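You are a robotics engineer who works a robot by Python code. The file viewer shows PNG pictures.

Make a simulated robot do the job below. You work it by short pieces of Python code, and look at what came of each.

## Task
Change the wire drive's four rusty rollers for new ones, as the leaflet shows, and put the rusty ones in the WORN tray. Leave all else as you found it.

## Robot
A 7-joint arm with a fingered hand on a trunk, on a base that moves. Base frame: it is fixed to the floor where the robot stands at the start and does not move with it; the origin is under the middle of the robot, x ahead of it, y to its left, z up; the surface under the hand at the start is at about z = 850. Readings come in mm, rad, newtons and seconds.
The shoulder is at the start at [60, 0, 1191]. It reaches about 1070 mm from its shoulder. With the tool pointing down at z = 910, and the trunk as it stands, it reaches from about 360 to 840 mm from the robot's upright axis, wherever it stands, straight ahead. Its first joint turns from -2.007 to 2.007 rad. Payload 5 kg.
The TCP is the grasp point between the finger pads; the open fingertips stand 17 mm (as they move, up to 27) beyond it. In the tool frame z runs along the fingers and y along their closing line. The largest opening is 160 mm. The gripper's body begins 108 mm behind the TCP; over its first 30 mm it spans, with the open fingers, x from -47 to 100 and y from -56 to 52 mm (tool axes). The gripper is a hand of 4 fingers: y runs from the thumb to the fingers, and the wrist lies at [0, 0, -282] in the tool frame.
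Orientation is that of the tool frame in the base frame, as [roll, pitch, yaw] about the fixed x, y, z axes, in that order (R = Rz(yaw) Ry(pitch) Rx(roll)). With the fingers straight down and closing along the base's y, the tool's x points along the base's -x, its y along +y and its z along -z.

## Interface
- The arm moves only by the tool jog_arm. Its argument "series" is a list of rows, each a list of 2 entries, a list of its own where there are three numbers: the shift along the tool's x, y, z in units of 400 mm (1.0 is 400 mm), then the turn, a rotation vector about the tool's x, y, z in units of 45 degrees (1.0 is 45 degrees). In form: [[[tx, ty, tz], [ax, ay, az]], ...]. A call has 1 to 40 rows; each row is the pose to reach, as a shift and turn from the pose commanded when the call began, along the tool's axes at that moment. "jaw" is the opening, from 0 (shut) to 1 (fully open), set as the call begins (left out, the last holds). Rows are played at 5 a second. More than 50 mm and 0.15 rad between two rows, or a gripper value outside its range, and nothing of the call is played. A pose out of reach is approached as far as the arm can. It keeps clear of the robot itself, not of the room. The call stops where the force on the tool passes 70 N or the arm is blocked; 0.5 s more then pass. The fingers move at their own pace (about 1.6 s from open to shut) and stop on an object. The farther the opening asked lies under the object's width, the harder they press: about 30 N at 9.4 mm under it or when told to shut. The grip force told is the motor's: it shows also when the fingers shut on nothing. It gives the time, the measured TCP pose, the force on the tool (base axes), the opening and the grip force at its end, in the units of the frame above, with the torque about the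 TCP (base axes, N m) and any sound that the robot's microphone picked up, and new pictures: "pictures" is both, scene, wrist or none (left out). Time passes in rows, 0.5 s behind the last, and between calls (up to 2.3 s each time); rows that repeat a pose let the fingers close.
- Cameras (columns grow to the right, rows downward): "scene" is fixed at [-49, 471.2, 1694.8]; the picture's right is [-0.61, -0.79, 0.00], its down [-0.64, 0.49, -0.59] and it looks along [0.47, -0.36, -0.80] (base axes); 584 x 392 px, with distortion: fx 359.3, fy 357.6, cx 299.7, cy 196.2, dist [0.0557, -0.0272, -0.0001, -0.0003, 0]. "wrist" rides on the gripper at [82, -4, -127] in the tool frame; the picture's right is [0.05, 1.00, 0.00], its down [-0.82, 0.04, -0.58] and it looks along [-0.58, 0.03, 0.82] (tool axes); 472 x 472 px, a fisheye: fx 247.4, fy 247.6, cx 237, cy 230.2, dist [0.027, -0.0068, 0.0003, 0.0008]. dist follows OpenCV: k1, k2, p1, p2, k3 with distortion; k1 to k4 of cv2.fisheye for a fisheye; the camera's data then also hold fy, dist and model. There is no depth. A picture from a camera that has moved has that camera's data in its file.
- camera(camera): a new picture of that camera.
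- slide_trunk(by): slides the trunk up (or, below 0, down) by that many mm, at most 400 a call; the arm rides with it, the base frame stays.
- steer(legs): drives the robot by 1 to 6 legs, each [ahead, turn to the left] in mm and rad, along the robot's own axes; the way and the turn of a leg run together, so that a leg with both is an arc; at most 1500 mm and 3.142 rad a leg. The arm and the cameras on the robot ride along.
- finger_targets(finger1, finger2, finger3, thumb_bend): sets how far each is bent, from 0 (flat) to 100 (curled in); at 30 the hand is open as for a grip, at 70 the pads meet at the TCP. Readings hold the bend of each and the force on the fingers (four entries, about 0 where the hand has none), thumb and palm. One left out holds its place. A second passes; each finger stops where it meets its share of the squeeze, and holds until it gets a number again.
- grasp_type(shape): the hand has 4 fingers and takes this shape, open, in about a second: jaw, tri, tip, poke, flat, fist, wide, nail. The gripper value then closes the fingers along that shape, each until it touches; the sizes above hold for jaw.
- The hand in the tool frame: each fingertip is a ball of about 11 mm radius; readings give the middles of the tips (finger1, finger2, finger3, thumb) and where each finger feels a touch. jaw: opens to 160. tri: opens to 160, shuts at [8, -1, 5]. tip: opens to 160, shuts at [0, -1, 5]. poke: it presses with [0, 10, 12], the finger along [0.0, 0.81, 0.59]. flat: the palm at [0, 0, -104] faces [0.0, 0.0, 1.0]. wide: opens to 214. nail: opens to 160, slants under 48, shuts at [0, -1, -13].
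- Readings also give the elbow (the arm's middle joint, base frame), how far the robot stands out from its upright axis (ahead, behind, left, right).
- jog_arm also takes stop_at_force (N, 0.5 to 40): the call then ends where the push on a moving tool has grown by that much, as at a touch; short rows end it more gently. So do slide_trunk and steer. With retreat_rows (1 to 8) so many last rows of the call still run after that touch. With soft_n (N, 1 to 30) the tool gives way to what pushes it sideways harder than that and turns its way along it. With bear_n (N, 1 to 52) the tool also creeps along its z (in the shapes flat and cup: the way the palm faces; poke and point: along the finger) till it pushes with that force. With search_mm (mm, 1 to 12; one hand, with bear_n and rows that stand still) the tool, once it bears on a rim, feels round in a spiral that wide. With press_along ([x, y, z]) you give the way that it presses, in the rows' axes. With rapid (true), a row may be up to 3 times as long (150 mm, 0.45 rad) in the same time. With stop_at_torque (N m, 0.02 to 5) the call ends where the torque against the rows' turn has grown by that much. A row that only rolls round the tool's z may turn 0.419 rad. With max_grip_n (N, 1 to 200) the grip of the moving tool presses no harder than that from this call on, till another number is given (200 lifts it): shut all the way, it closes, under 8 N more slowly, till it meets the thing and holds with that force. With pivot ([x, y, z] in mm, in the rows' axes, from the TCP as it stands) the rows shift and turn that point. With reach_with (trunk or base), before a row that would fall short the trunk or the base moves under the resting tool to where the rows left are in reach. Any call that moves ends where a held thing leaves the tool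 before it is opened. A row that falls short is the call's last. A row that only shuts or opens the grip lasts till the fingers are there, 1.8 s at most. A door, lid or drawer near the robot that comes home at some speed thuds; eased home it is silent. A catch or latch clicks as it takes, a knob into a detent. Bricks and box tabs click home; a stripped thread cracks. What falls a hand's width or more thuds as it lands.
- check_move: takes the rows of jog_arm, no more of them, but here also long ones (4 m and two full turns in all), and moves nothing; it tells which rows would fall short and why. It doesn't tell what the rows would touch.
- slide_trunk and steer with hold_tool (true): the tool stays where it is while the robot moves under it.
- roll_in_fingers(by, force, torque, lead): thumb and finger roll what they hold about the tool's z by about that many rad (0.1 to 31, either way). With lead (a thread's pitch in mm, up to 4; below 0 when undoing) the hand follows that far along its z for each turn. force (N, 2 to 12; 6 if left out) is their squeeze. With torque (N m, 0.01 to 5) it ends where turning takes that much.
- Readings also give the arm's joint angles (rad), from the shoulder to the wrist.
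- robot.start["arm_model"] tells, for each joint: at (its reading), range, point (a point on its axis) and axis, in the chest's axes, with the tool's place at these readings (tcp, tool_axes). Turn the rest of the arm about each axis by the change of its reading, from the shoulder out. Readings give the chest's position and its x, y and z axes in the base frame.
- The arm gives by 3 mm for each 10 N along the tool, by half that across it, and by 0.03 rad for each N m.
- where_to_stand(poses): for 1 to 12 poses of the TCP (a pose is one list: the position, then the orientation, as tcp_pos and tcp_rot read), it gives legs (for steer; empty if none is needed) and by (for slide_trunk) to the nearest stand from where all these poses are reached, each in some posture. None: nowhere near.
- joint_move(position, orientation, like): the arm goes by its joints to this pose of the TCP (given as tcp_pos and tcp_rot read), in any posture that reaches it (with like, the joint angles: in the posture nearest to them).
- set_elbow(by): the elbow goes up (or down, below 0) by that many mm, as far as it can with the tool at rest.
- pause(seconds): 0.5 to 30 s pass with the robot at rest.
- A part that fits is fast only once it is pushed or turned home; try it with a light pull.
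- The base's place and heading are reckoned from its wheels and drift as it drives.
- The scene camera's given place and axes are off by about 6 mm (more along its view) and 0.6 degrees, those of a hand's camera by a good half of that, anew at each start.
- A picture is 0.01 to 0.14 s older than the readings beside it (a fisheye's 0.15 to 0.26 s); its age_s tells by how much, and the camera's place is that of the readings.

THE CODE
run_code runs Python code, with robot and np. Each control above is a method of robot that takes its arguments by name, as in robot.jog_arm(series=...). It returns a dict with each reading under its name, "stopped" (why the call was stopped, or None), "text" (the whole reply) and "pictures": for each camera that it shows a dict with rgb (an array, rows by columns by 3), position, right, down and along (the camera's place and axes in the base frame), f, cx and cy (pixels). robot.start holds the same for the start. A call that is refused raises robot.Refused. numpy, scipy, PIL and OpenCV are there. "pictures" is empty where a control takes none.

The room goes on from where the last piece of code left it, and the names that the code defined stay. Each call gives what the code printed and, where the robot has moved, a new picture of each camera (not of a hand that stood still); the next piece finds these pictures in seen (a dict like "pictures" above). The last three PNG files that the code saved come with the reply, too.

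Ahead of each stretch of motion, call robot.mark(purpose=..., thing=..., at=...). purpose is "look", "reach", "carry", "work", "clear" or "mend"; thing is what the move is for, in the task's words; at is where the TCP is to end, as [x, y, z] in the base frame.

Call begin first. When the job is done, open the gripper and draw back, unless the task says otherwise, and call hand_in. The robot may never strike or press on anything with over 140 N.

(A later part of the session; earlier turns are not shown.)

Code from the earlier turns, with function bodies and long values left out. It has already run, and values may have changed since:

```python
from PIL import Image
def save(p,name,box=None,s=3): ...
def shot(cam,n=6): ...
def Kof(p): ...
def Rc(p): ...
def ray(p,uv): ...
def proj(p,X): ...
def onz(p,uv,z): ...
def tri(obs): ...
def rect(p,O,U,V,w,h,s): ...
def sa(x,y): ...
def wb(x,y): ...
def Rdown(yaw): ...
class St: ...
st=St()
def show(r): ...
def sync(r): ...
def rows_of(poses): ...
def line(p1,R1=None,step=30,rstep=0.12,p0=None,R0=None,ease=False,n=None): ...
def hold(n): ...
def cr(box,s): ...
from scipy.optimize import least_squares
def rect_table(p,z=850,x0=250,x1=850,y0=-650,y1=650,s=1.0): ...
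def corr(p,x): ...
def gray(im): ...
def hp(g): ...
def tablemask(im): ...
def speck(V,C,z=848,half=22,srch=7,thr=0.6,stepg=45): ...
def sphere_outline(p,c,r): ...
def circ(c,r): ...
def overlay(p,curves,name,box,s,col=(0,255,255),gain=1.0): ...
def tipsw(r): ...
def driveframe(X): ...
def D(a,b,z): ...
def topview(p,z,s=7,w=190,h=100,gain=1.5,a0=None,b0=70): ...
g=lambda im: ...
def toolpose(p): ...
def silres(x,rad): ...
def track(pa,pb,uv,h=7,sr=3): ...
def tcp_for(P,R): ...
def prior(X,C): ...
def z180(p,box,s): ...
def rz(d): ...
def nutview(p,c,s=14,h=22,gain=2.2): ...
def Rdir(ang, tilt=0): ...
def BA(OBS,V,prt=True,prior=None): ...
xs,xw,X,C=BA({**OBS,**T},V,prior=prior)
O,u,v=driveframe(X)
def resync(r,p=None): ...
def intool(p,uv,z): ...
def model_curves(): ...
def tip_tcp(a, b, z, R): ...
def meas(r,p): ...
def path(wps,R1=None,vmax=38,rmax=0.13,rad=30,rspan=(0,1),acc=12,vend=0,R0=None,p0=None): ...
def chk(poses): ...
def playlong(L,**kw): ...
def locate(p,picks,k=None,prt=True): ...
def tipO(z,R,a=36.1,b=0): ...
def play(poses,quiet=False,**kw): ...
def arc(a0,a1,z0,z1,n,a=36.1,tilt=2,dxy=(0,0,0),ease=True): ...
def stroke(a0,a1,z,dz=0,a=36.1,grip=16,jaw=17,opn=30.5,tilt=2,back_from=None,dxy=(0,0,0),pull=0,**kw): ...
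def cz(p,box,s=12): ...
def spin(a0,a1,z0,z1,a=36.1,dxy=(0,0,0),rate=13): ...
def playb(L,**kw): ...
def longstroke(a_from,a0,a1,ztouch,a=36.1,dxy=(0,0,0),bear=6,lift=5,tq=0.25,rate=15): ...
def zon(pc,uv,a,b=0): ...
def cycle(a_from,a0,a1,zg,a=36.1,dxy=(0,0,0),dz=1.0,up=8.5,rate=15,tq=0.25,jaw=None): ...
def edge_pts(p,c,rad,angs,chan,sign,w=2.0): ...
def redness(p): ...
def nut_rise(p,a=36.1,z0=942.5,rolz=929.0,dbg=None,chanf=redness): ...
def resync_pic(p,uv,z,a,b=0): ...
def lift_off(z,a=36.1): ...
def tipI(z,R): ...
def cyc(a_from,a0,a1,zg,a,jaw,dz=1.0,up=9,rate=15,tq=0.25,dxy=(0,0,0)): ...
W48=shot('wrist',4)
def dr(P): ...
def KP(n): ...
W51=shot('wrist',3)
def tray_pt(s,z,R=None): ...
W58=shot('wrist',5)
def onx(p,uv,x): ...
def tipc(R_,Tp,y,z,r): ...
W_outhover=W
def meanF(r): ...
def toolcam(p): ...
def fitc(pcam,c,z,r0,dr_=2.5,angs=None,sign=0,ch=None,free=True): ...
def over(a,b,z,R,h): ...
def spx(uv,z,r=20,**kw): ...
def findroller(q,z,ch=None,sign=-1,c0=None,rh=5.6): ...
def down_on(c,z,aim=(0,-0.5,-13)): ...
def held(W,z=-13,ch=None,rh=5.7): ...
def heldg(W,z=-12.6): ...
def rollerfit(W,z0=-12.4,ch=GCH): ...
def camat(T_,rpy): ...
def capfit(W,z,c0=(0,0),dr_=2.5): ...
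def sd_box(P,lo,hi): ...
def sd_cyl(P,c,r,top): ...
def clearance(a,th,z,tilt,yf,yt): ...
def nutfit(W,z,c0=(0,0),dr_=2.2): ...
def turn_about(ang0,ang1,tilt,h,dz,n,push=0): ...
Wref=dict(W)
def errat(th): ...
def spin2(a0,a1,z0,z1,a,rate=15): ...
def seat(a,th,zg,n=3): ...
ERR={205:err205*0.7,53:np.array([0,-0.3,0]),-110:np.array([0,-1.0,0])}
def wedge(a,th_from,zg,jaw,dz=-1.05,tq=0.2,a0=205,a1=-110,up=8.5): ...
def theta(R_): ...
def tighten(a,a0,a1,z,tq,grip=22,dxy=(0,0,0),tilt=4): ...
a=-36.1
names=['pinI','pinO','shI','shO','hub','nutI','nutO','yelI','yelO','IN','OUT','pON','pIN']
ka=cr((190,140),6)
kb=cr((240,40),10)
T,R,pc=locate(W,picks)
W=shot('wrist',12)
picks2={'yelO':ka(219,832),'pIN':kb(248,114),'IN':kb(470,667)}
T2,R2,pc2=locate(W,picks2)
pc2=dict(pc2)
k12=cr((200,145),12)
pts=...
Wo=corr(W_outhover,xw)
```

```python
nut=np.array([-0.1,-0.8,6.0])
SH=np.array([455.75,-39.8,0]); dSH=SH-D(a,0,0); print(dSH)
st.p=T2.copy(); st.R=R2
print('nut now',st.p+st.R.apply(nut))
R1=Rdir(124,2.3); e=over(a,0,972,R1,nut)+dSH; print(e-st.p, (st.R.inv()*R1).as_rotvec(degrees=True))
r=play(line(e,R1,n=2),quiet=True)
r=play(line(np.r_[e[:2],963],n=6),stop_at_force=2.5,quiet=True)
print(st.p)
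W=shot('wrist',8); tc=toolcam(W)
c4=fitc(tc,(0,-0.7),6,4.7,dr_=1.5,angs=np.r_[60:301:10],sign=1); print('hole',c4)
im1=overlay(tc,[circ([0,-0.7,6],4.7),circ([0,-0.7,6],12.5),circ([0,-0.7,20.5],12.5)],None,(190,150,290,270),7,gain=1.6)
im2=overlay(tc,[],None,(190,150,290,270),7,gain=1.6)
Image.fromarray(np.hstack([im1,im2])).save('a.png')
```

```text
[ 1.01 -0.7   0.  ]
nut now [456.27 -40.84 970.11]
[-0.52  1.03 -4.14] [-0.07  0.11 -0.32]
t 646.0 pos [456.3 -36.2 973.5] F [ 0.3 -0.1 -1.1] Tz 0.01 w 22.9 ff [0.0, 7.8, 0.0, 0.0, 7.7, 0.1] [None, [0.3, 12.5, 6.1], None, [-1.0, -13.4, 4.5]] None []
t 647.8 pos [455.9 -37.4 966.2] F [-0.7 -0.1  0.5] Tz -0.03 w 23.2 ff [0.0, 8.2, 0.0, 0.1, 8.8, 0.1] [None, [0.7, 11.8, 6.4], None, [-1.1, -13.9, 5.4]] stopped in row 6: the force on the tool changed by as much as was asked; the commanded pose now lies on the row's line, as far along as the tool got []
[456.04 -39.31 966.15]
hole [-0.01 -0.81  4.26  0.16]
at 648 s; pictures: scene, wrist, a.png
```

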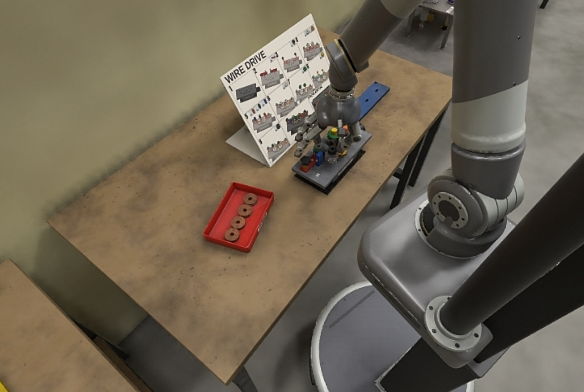

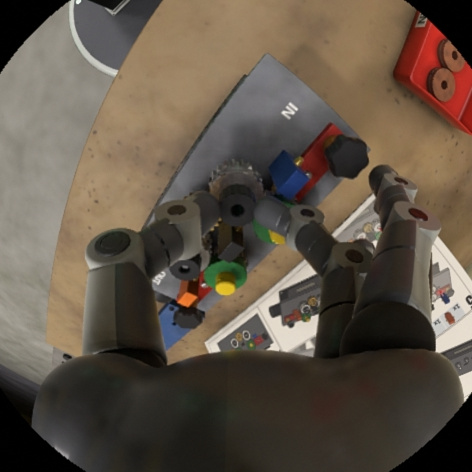

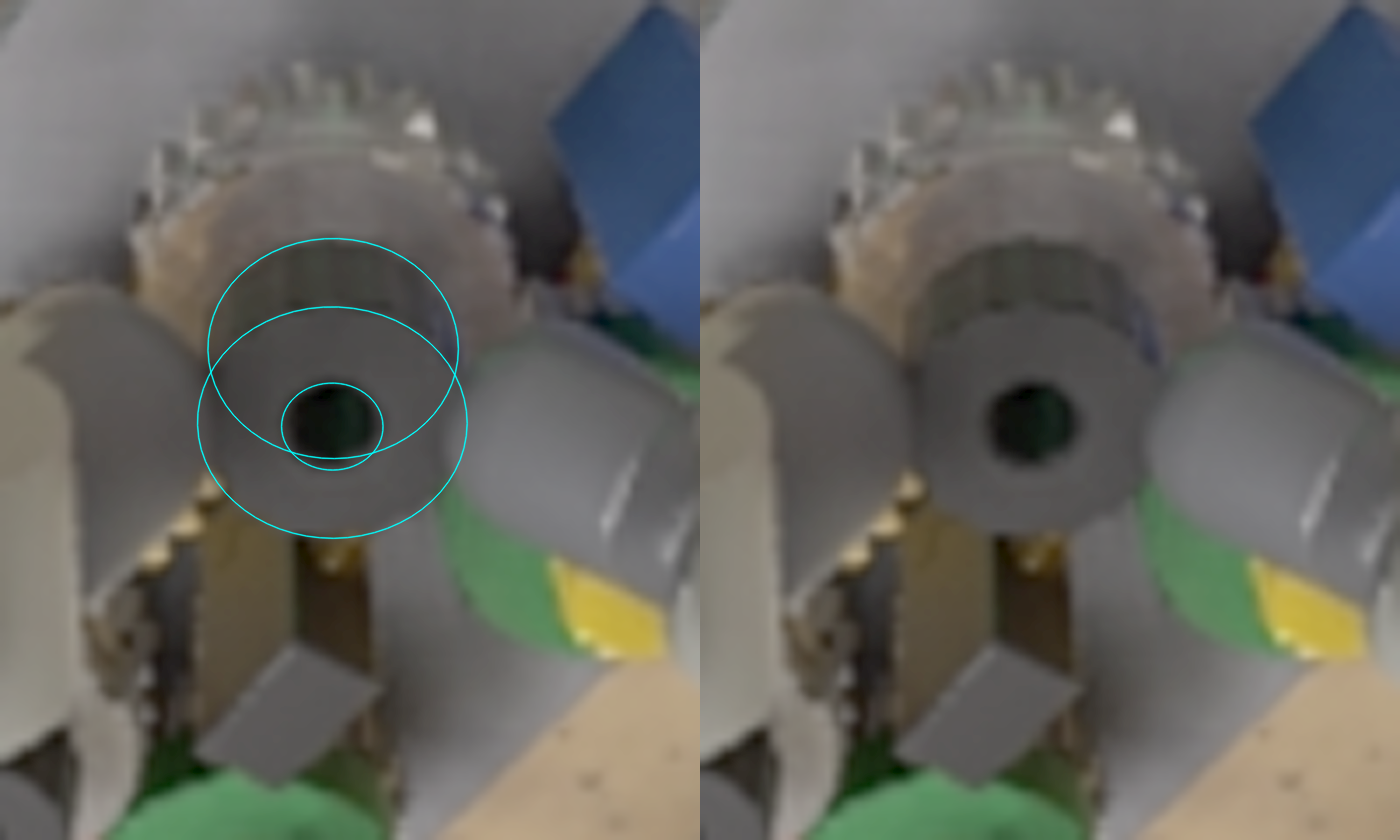

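```python
robot.mark(purpose='work',thing='screw the thumb nut onto the IN shaft',at=[float(x) for x in D(a,0,966)])
h=np.array([-0.1,-0.8,6.0])
L=turn_about(124,46,2.3,h,-0.3,10,push=0.7)
r=play(L+[L[-1]],stop_at_torque=0.15)
W=shot('wrist',8); tc=toolcam(W)
c4=fitc(tc,(0,-0.7),6,4.7,dr_=1.5,sign=1); print('hole',c4)
save(g(W['rgb']),'a.png',(150,120,330,300),5)
```

```text
t 650.5 pos [456.2 -37.9 965.9] rpy [   2.15    0.17 -118.81] F [-1.6  1.3  0.1] T [-0.03  0.01  0.  ] w 23.2 gf 9.5 ff [0.1, 7.3, 0.0, 0.1, 10.0, 0.0] stop None
   | touch: [-, [0.9, 12.3, 6.1], -, [-0.7, -14.1, 4.6]]
   | joints allow a turn about the tool's z of: [4.712, -4.014]
hole [-0.1  -0.93  4.78  0.08]
at 650 s; pictures: scene, wrist, a.png
```

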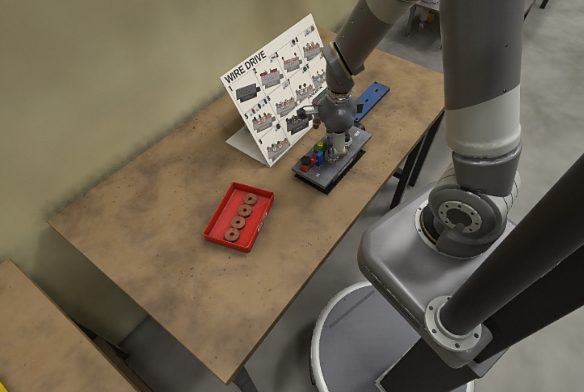

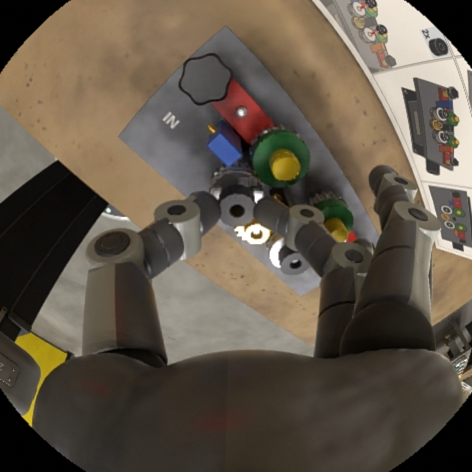

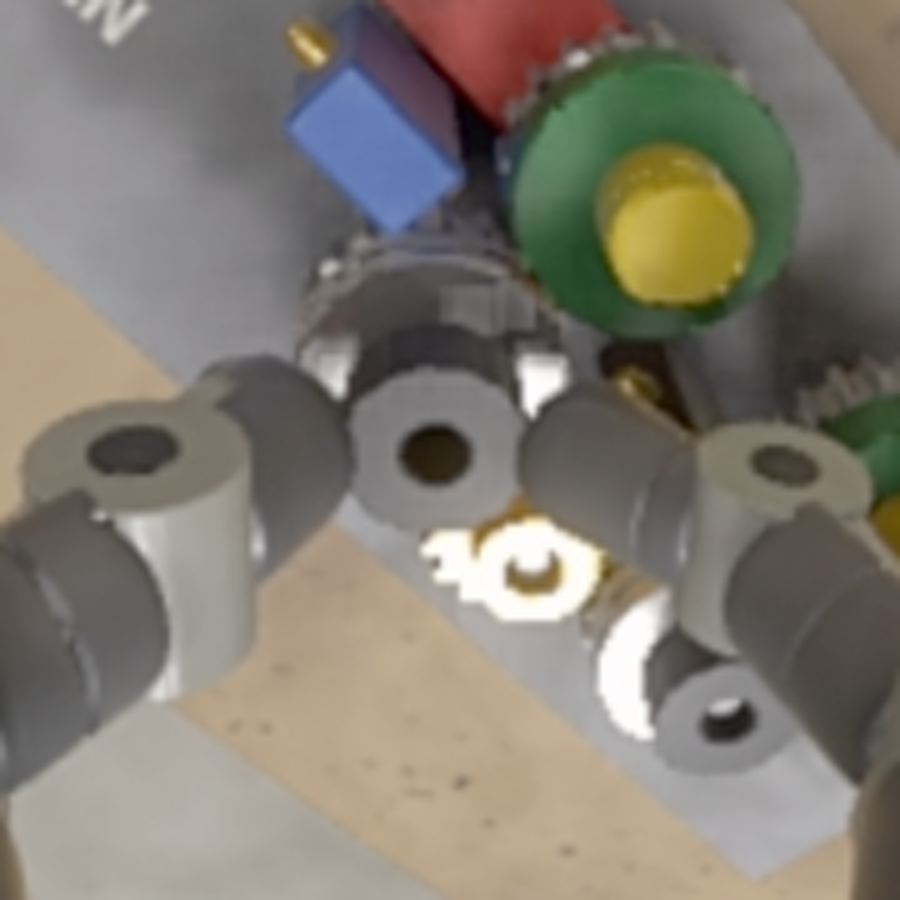

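```python
Wc=corr(W,xw)
for n in names: print(n,np.round(proj(Wc,KP(n)[None])[0],1))
save(g(W['rgb']),'a.png',(110,90,200,160),10)
save(g(W['rgb']),'b.png',(200,130,330,300),6)
print(st.p, r['tcp_pos'])
```

```text
pinI [285.2 167.2]
pinO [336.1 232.7]
shI [238.1 204.3]
shO [295.4 260.4]
hub [258.3 234.7]
nutI [238.4 207.7]
nutO [296.6 264.1]
yelI [287.3 170.3]
yelO [338.8 237. ]
IN [172.3 122.2]
OUT [319.5 270.9]
pON [301.  296.1]
pIN [119.8 139.2]
[456.29 -39.98 965.15] [456.2, -37.9, 965.9]
at 650 s; pictures: a.png, b.png
```

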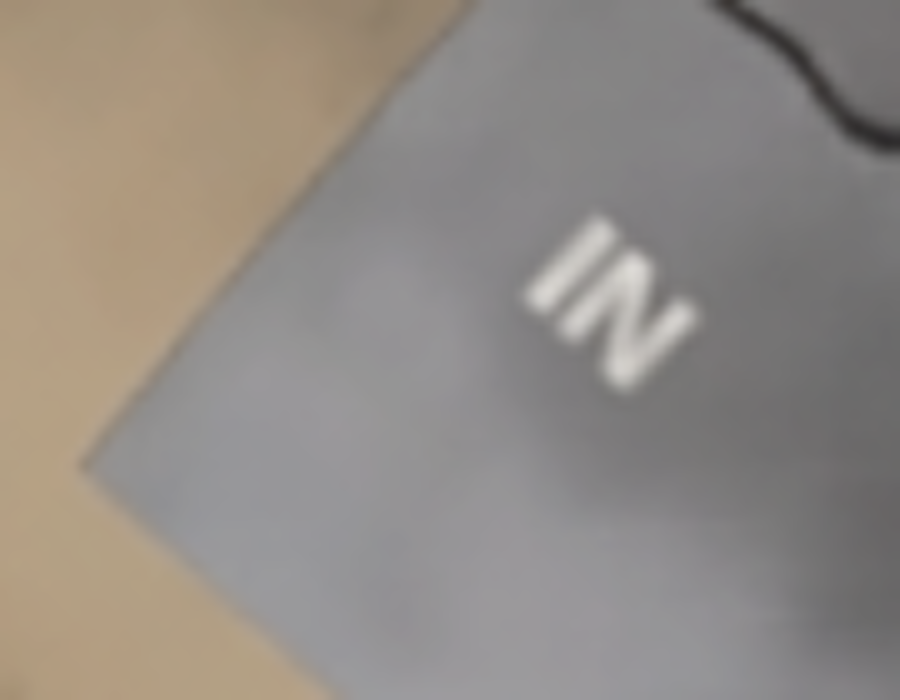

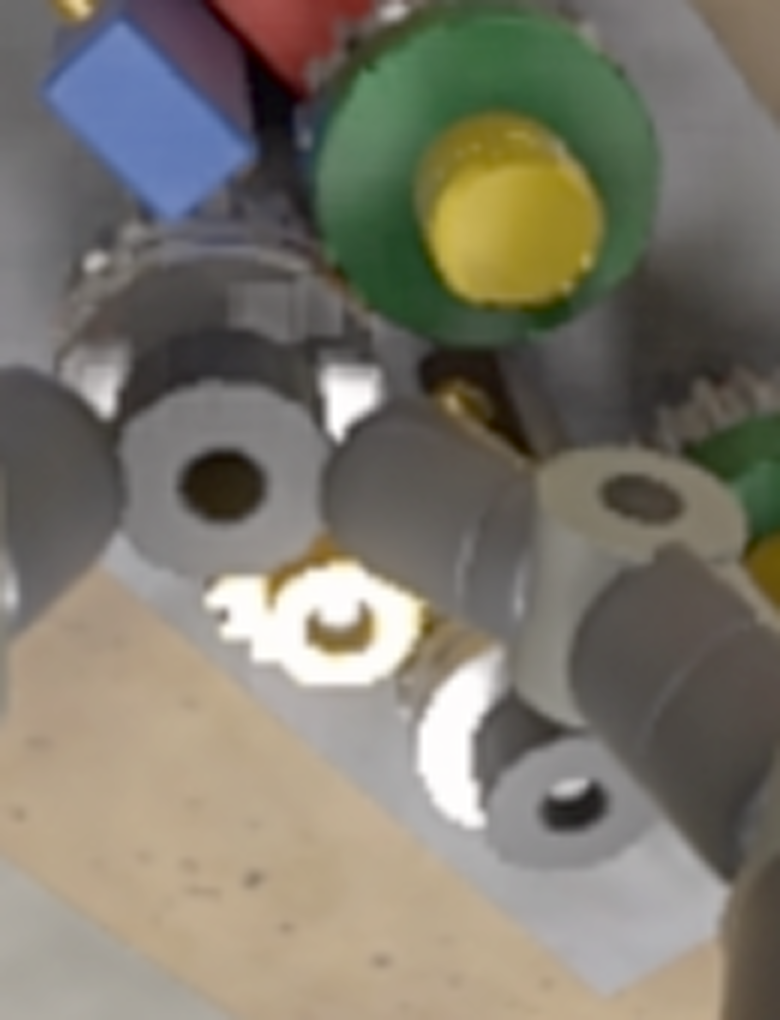

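```python
ka=cr((110,90),10); kb=cr((200,130),6)
picks={'pIN':ka(80,466),'IN':ka(610,305),'yelI':kb(516,233),'nutO':kb(573,803),'pON':kb(610,997),(-80,14.5,954):kb(45,95),(-60,14.5,954):kb(170,220),(-60,26.3,954):kb(252,150),(-80,26.3,954):kb(125,20)}
T,R,pc=locate(W,picks)
nw=T+R.apply([-0.1,-0.93,6]); print('nut',nw,'minus model',nw-D(a,0,0))
print(fitc(pc,D(-36,40.7,0)[:2],940.4,20,dr_=1.5,ch=(-1,2,-1),sign=-1),D(-36,40.7,0))
print(fitc(pc,D(-36,40.7,0)[:2],954.3,8.8,dr_=1.5,ch=(1,1,-1),sign=-1))
overlay(pc,[circ(D(a,0,940.4),20),circ(D(36.1,0,940.4),20),circ(D(36.1,0,954),12.5),circ(D(-36,40.7,940.4),20),circ(D(-36,40.7,954.3),8.8)],'a.png',(200,130,330,300),6,gain=1.5)
```

```text
res [[0.7, 1.1], [0.2, 0.1], [0.2, -0.2], [0.3, -0.3], [-1.1, -0.2], [-1.6, -0.8], [0.4, 1.2], [1.2, 0.7], [-0.4, -1.5]] 
tool [455.23 -39.41 965.87] drive uv [-35.66   0.39] pic [454.79 -37.49 966.1 ] true-cmd [-1.06  0.57  0.72] rpy [   1.96    0.07 -118.57]
nut [454.55 -39.15 959.84] minus model [ -0.19  -0.05 959.84]
[494.08 -28.09  19.87   0.23] [493.99 -28.34   0.  ]
[494.34 -28.07   8.91   0.19]
at 650 s; pictures: a.png
```

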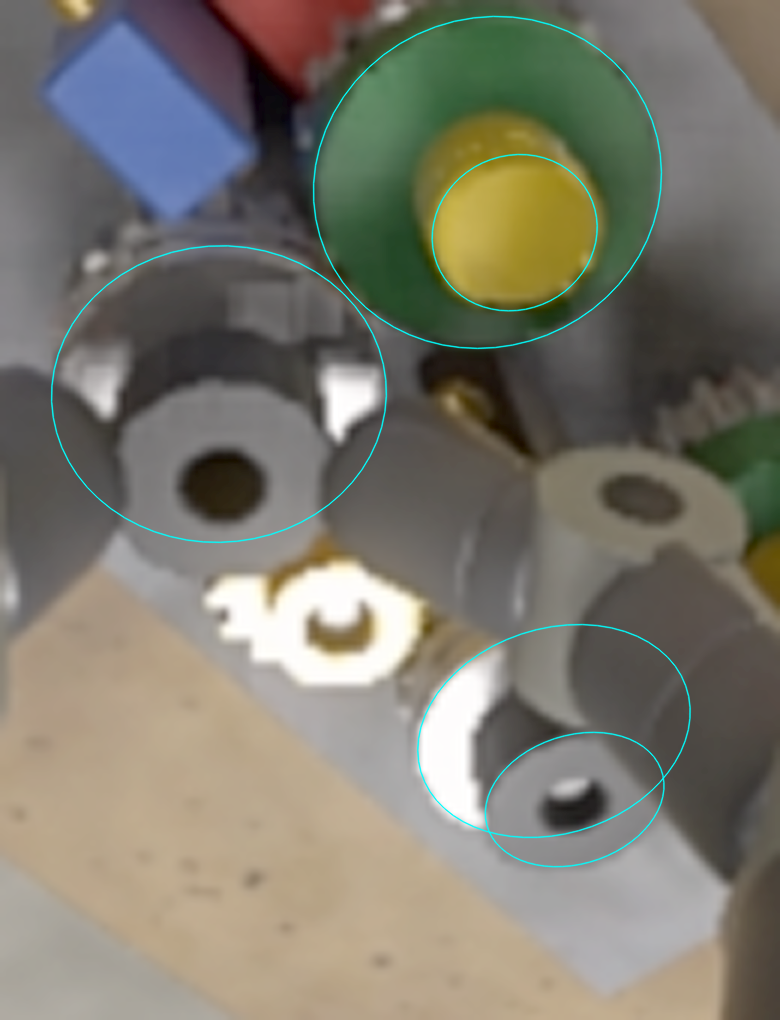

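```python
for n in ['W%d'%i for i in range(44,59)]+['WS','Wn','Wg','Wa','Wb','Wr','Wref']:
    p=globals()[n]
    try:
        tp,R_=toolpose(p); print(n,np.round([(tp-O)@u,(tp-O)@v,tp[2],theta(R_)],1))
    except Exception as ex: print(n,ex)
save(g(W['rgb']),'a.png',(200,155,275,230),12)
```

```text
W44 [201.7 -95.3 867.7  75.1]
W45 [-38.    0.7 976.   61. ]
W46 [-36.1  -1.2 960.4  61.2]
W47 [-36.    0.7 969.9 113.9]
W48 [-35.5  -0.8 980.4 110. ]
W49 [ 35.7  41.2 977.    0.4]
W50 [ 34.4  41.  949.3   0.5]
W51 [ 35.1  42.3 973.6   0.6]
W52 [-385.2   80.4  915.3  108.8]
W53 [-383.2   82.1  872.7  108.9]
W54 [-34.6  43.2 972.7 179.5]
W55 [-37.8  41.1 947.7 179.5]
W56 [-35.8  40.5 969.6 179.5]
W57 [-36.5  39.9 968.4 179.5]
W58 [-36.4  39.9 968.2 179.5]
WS list indices must be integers or slices, not str
Wn [260.  -96.4 869.9  75. ]
Wg [ -83.8  136.   848.5 -179.7]
Wa [ -81.7  137.2  869.  -179.7]
Wb [-449.1  322.8  870.    45.1]
Wr [ 33.9  -0.4 929.4 112.2]
Wref [  37.4   -1.3  979.6 -154.4]
at 650 s; pictures: a.png
```

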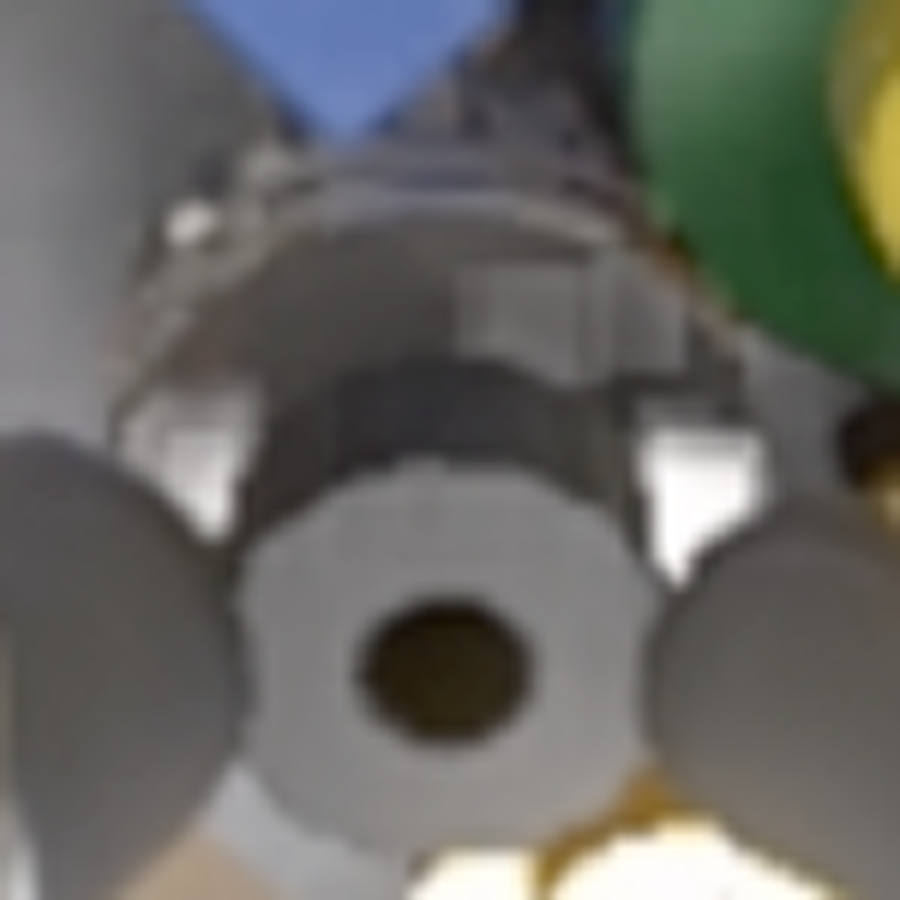

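```python
def ov(p,a_,name=None,s=8,hw=45):
    q=corr(p,xw); c=proj(q,D(a_,0,940.4)[None])[0]; b=(int(c[0]-hw),int(c[1]-hw),int(c[0]+hw),int(c[1]+hw))
    return overlay(q,[circ(D(a_,0,940.4),20),circ(D(a_,0,949.3),4)],name,b,s,gain=1.4)
ims=[ov(Wref,36.1),ov(W48,-36.1)]
Image.fromarray(np.hstack(ims)).save('a.png')
save(W58,'b.png',None,2)
save(W51,'c.png',None,2)
```

```text
at 650 s; pictures: a.png, b.png, c.png
```

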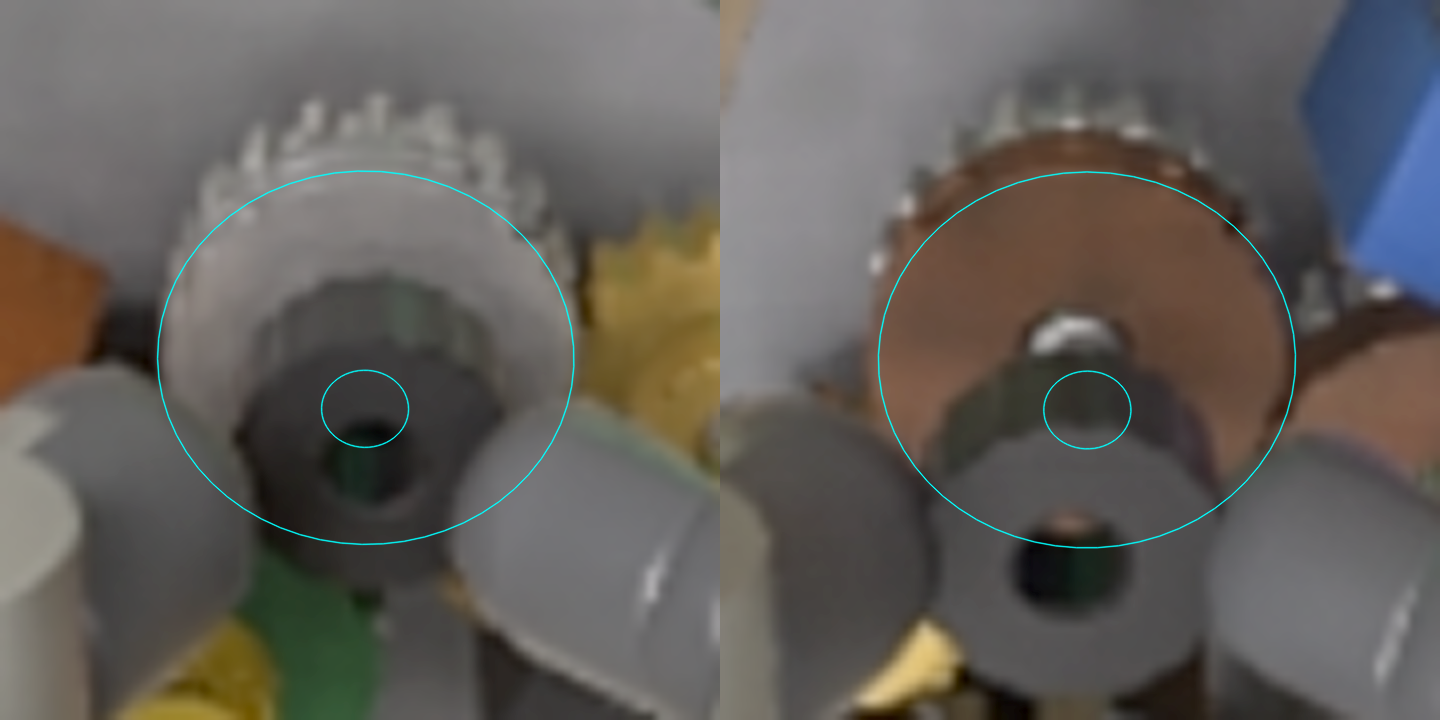

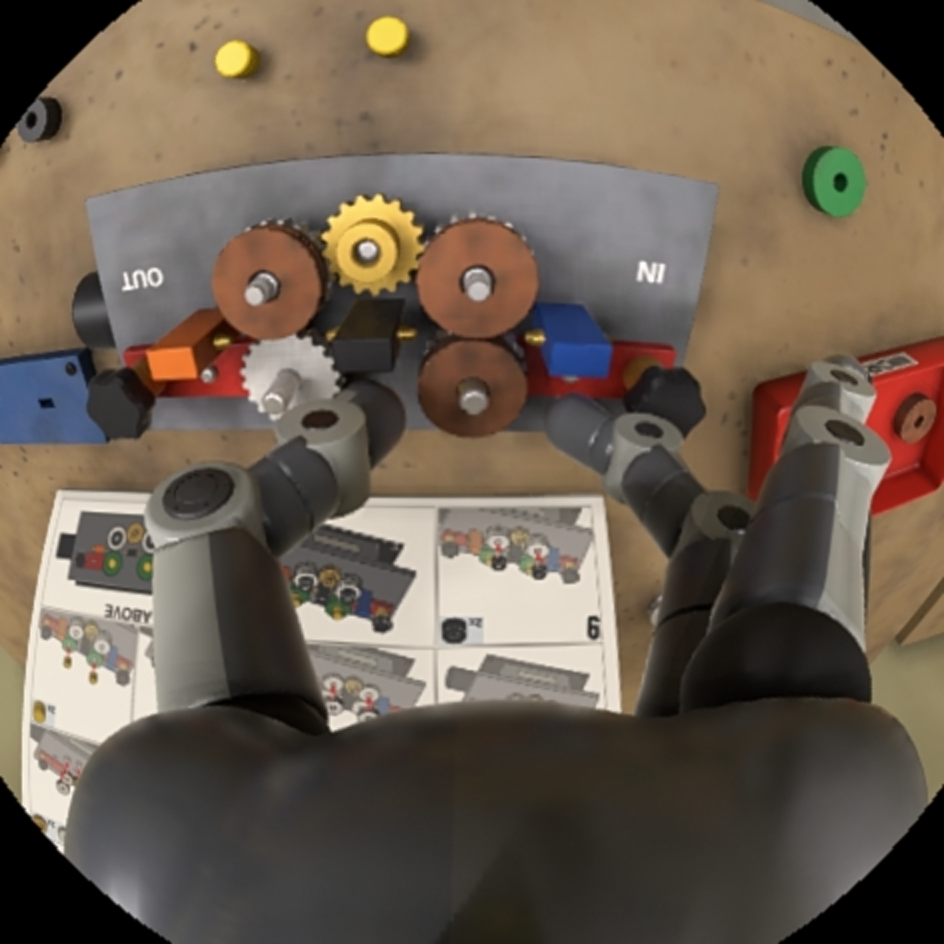

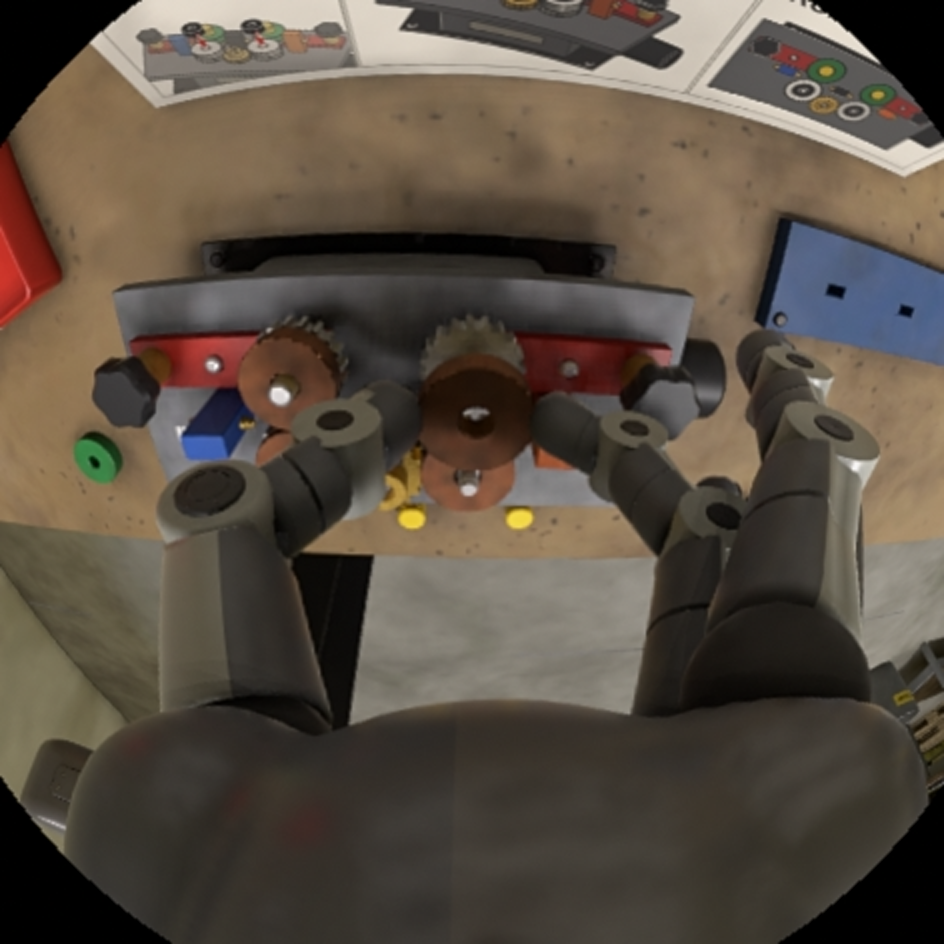

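```python
st.p=T.copy(); st.R=R
th=theta(st.R); print(th)
r=play(hold(2)+line(np.r_[D(a,0,0)[:2],979],Rdir(th,0.5),n=3,ease=True),jaw=28/160,quiet=True)
L=spin(th,205,979,980,a=a,rate=20)
r=play(L+[L[-1]]*2,jaw=16/160,max_grip_n=12,quiet=True)
print(r["joints allow a turn about the tool's z of"], r['joint angles'], r['fingertips'])
W=shot('wrist',8); Wc=corr(W,xw)
for n in names: print(n,np.round(proj(Wc,KP(n)[None])[0],1))
save(g(W['rgb']),'a.png',(60,60,400,300),4)
```

```text
45.95135440322341
t 652.4 pos [456.6 -38.  978.5] F [ 0.3 -0.1  0.2] Tz -0.01 w 27.9 ff [0.0, 0.0, 0.1, 0.1, 0.1, 0.0] None None []
t 654.9 pos [455.3 -36.  980. ] F [ 0.5 -0.4  0.6] Tz -0.01 w 15.1 ff [0.0, 0.0, 0.0, 0.0, 0.0, 0.0] None None []
[6.283, -1.047] [0.239, 0.253, 0.157, 2.265, -0.251, 0.724, -2.501] [[30.2, 124.0, -13.5], [1.0, 18.2, 7.0], [-30.4, 125.5, -14.9], [0.0, -20.9, 4.2]]
pinI [214.7 232.5]
pinO [132.2 197.5]
shI [238.2 193.1]
shO [146.3 151.9]
hub [200.3 155.8]
nutI [238.2 196. ]
nutO [144.1 154. ]
yelI [214. 237.]
yelO [129.5 201.3]
IN [304.9 205.5]
OUT [ 92.4 108.1]
pON [83.7 57.2]
pIN [347.6 183.6]
at 655 s; pictures: scene, wrist, a.png
```

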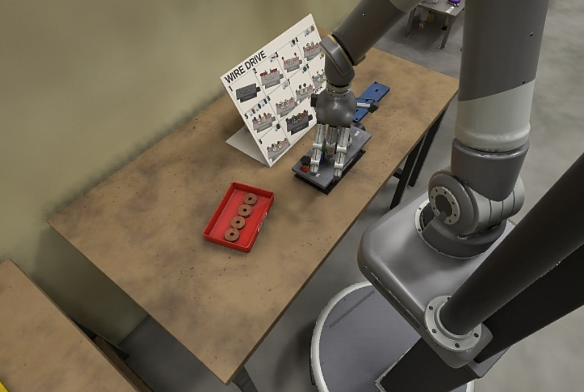

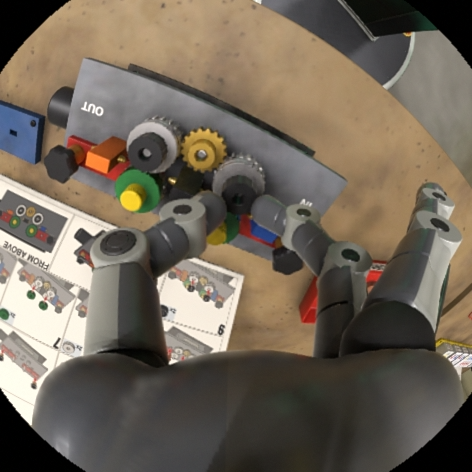

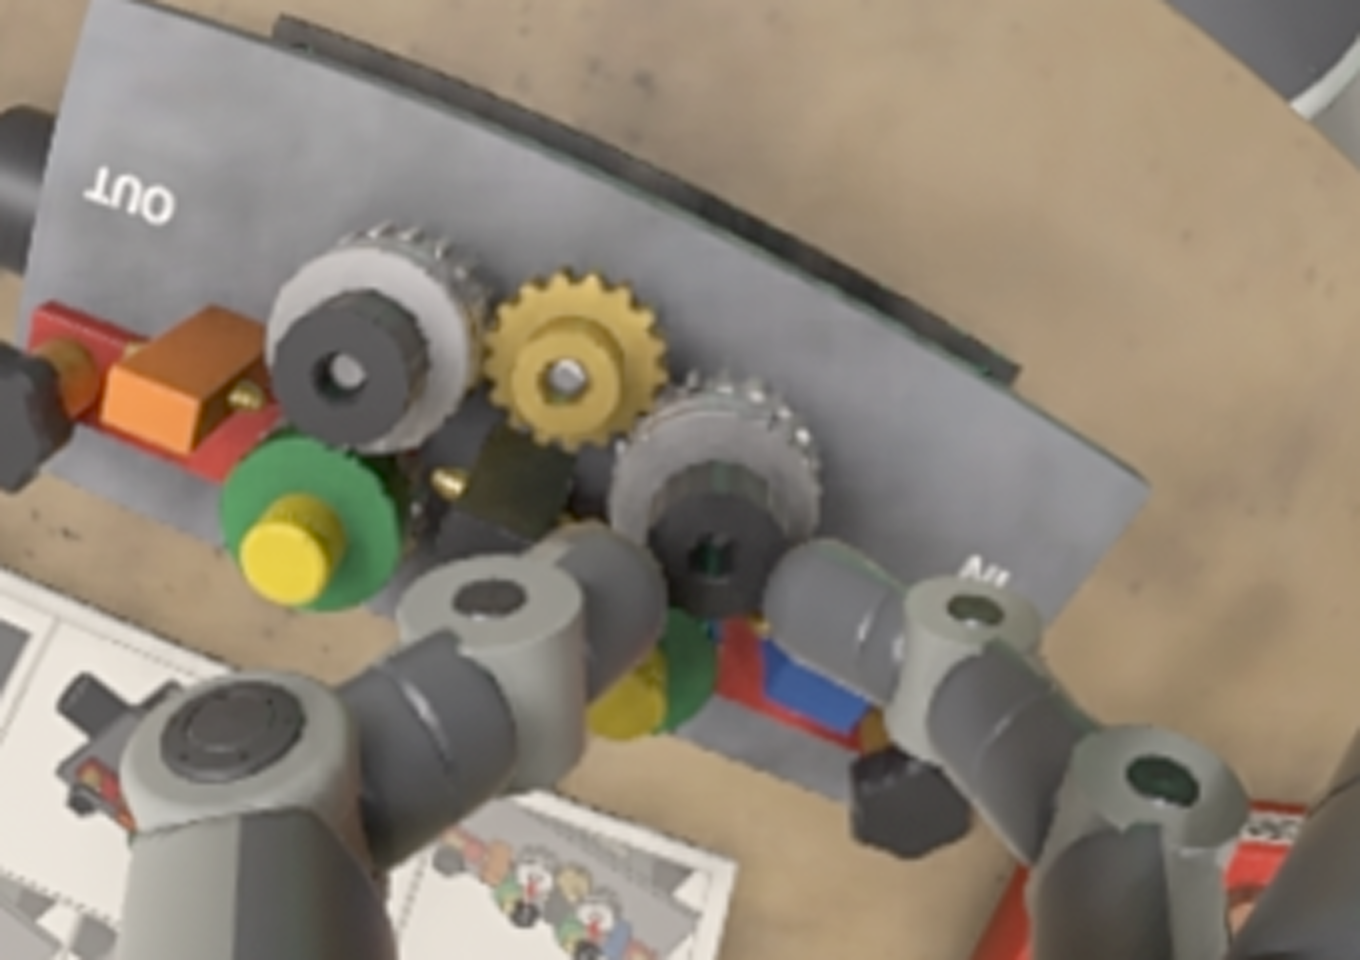

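```python
k4=cr((60,60),4)
picks={'OUT':k4(130,196),'nutO':k4(341,375),'yelO':k4(285,562),'hub':k4(566,377),'pIN':k4(1148,487)}
T,R,pc=locate(W,picks)
print('green O',fitc(pc,D(36,40.7,0)[:2],940.4,20,dr_=1.5,ch=(-1,2,-1),sign=-1),D(36,40.7,0))
n_=fitc(pc,D(a,0,0)[:2],959.8,4.7,dr_=1.5,sign=1); print('nut hole',n_,D(a,0,0))
overlay(pc,[circ(D(a,0,940.4),20),circ(D(a,0,959.8),12.5),circ(D(a,0,959.8),4.7),circ(D(a,0,945.3),12.5),circ(D(36.1,0,940.4),20),circ(D(36.1,0,954),12.5),circ(D(36.1,0,939.5),12.5)],'a.png',(115,105,285,235),8,gain=1.6)
print(st.p)
```

```text
res [[0.7, -0.5], [0.1, -0.3], [-0.4, 0.1], [-0.5, 0.6], [0.2, -0.0]] 
tool [455.84 -38.6  980.72] drive uv [-36.28   1.19] pic [455.26 -38.6  978.71] true-cmd [1.1  0.5  0.72] rpy [ 0.17 -0.17 40.33]
green O [513.49 -97.88  19.9    0.12] [513.2  -97.73   0.  ]
nut hole [455.25 -39.33   4.41   0.37] [454.74 -39.1    0.  ]
[454.74 -39.1  980.  ]
at 655 s; pictures: a.png
```

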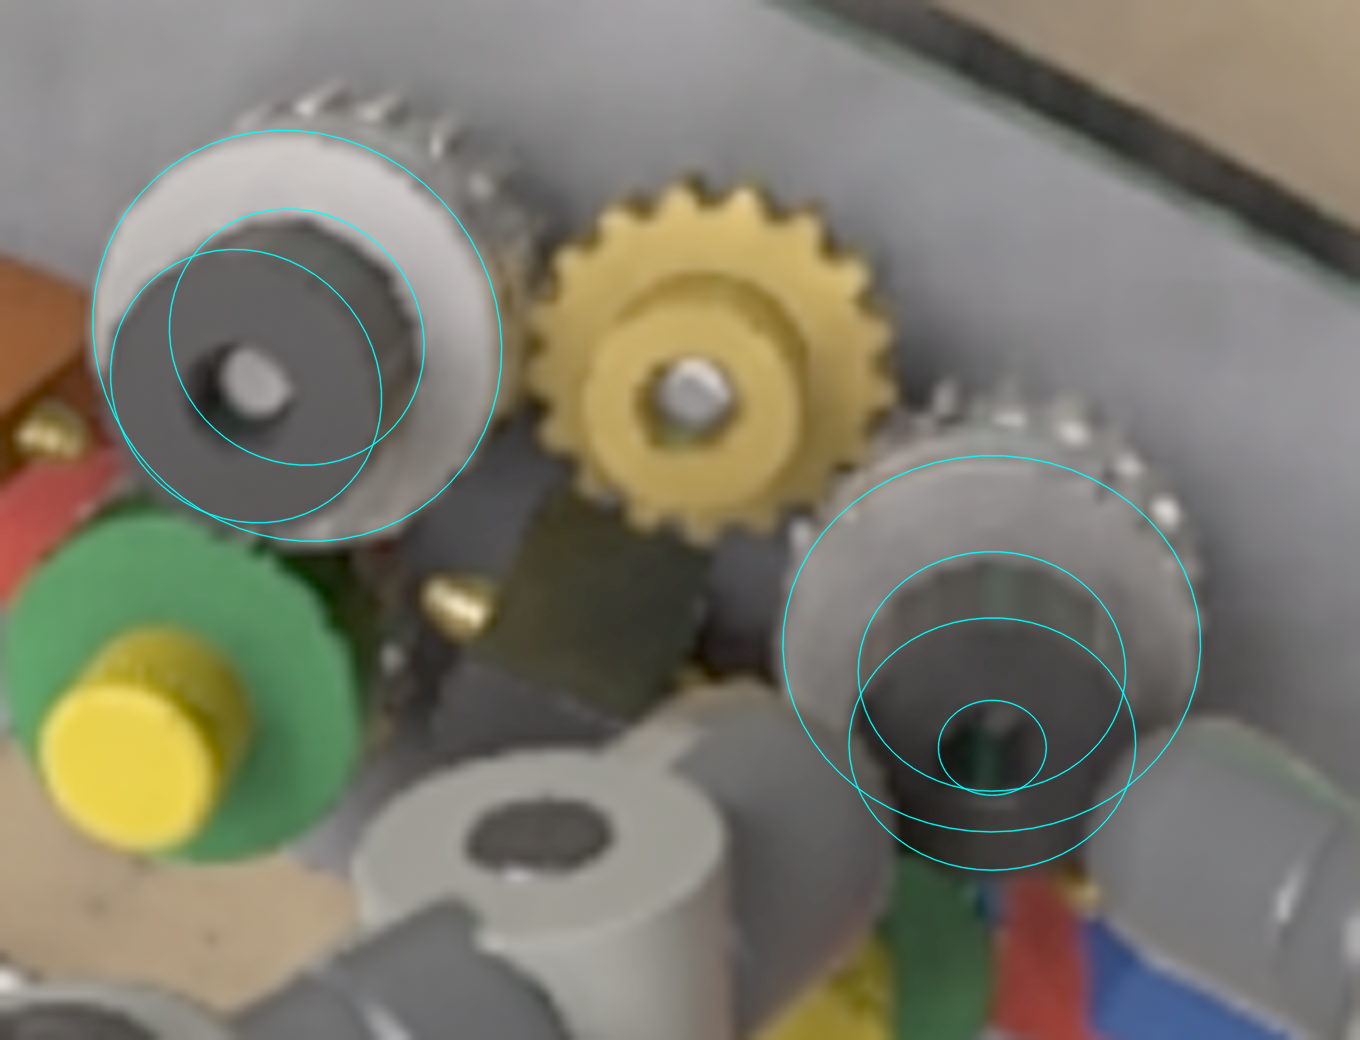

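```python
ERR.clear(); ERR.update({205:np.array([0.7,0.7,0]),46:np.array([0.1,0.0,0]),-110:np.array([0.,0.,0])})
r=play(seat(a,205,969.2),quiet=True)
print(r['fingertips'])
if 3<r['contact_force'][2]<14:
    S_=spin2(205,-110,969.2,968.1,a)
    r=play(S_+[S_[-1]],stop_at_torque=0.2,quiet=True)
    W=shot('wrist',8); save(g(W['rgb']),'a.png',(130,110,350,290),5)
```

```text
t 655.9 pos [454.5 -37.1 972.9] F [-0.4  1.6 10.6] Tz -0.02 w 17.2 ff [0.1, 6.7, 0.1, 0.0, 3.0, 0.1] [None, [0.4, 12.9, 12.7], None, [0.0, -13.2, 12.3]] None []
[[30.2, 124.0, -13.5], [0.0, 18.7, 5.9], [-30.4, 125.5, -14.9], [-0.4, -21.6, 3.8]]
t 661.2 pos [456.  -36.9 971.1] F [-5.4 -0.1  8.2] Tz 0.03 w 15.4 ff [0.0, 9.7, 0.0, 0.1, 5.0, 0.0] [None, [-0.3, 12.1, 10.2], None, [0.5, -12.1, 9.9]] None []
at 661 s; pictures: scene, wrist, a.png
```

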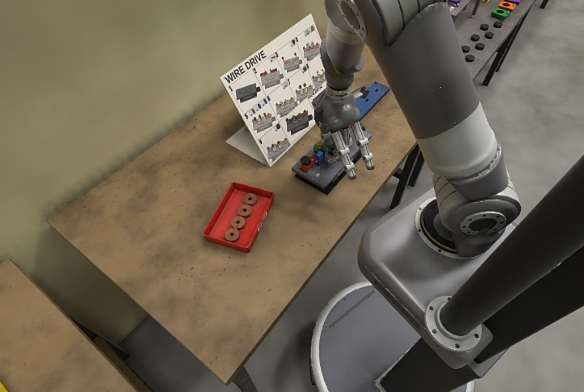

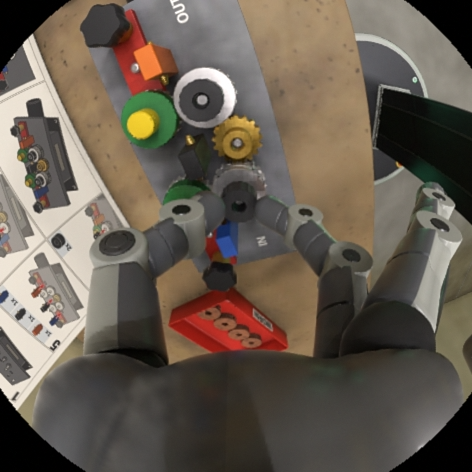

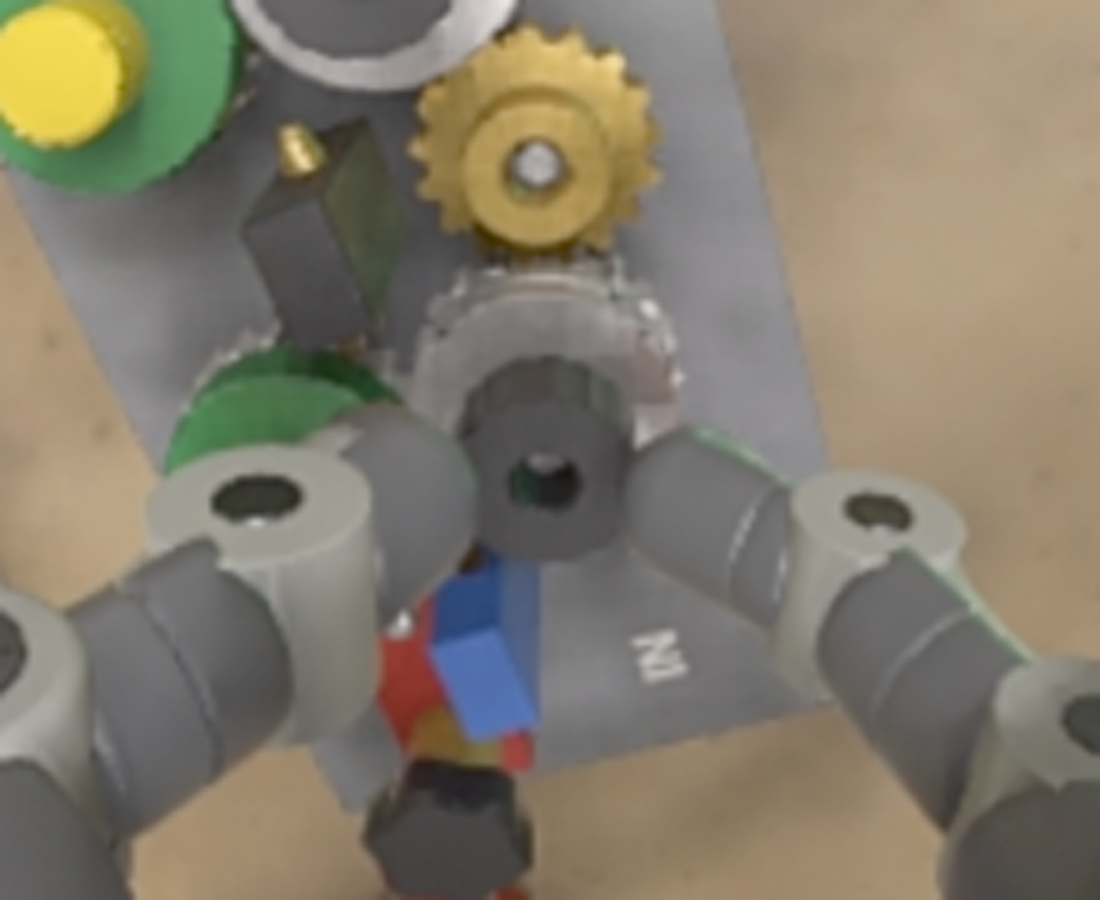

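```python
k5=cr((130,110),5)
Wc=corr(W,xw)
for n in ['nutO','yelO','hub','IN','OUT']: print(n,np.round(proj(Wc,KP(n)[None])[0],1))
yo=fitc(Wc,D(36,40.7,0)[:2],954.3,8.8,dr_=2.5,ch=(1,1,-1),sign=-1); no=fitc(Wc,D(36.1,0,0)[:2],954,4.7,dr_=2.0,sign=1)
picks={'yelO':tuple(proj(Wc,np.array([[yo[0],yo[1],954.3]]))[0]),'hub':k5(538,165),'IN':k5(660,657)}
T,R,pc=locate(W,picks)
print(yo,no)
for z in(960,959,958): print(z,fitc(pc,D(a,0,0)[:2],z,4.7,dr_=1.5,sign=1,angs=np.r_[60:300:10]),D(a,0,0))
im=overlay(pc,[circ(D(a,0,940.4),20),circ(D(a,0,958.7),12.5),circ(D(a,0,958.7),4.7),circ(D(a,0,949.3),4),circ(D(36.1,0,940.4),20),circ(D(36.1,0,954),12.5),circ(D(36.1,0,954),4.7)],'a.png',(160,60,290,235),7,gain=1.7)
```

```text
nutO [202.7  97.5]
yelO [141.1 122.8]
hub [238.4 141.8]
IN [263. 240.]
OUT [181.4   8.1]
res [[-0.0, -0.4], [-0.2, 0.5], [0.3, -0.2]] 
tool [455.4  -38.8  970.53] drive uv [-36.21   0.72] pic [456.33 -37.93 970.64] true-cmd [0.66 0.3  2.43] rpy [ 0.03  0.01 85.35]
[514.5  -96.52   8.94   0.15] [ 475.5  -107.13    5.14    0.06]
960 [453.72 -38.87   3.7    0.12] [454.74 -39.1    0.  ]
959 [454.61 -39.28   4.57   0.27] [454.74 -39.1    0.  ]
958 [455.12 -39.05   4.97   0.31] [454.74 -39.1    0.  ]
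at 661 s; pictures: a.png
```

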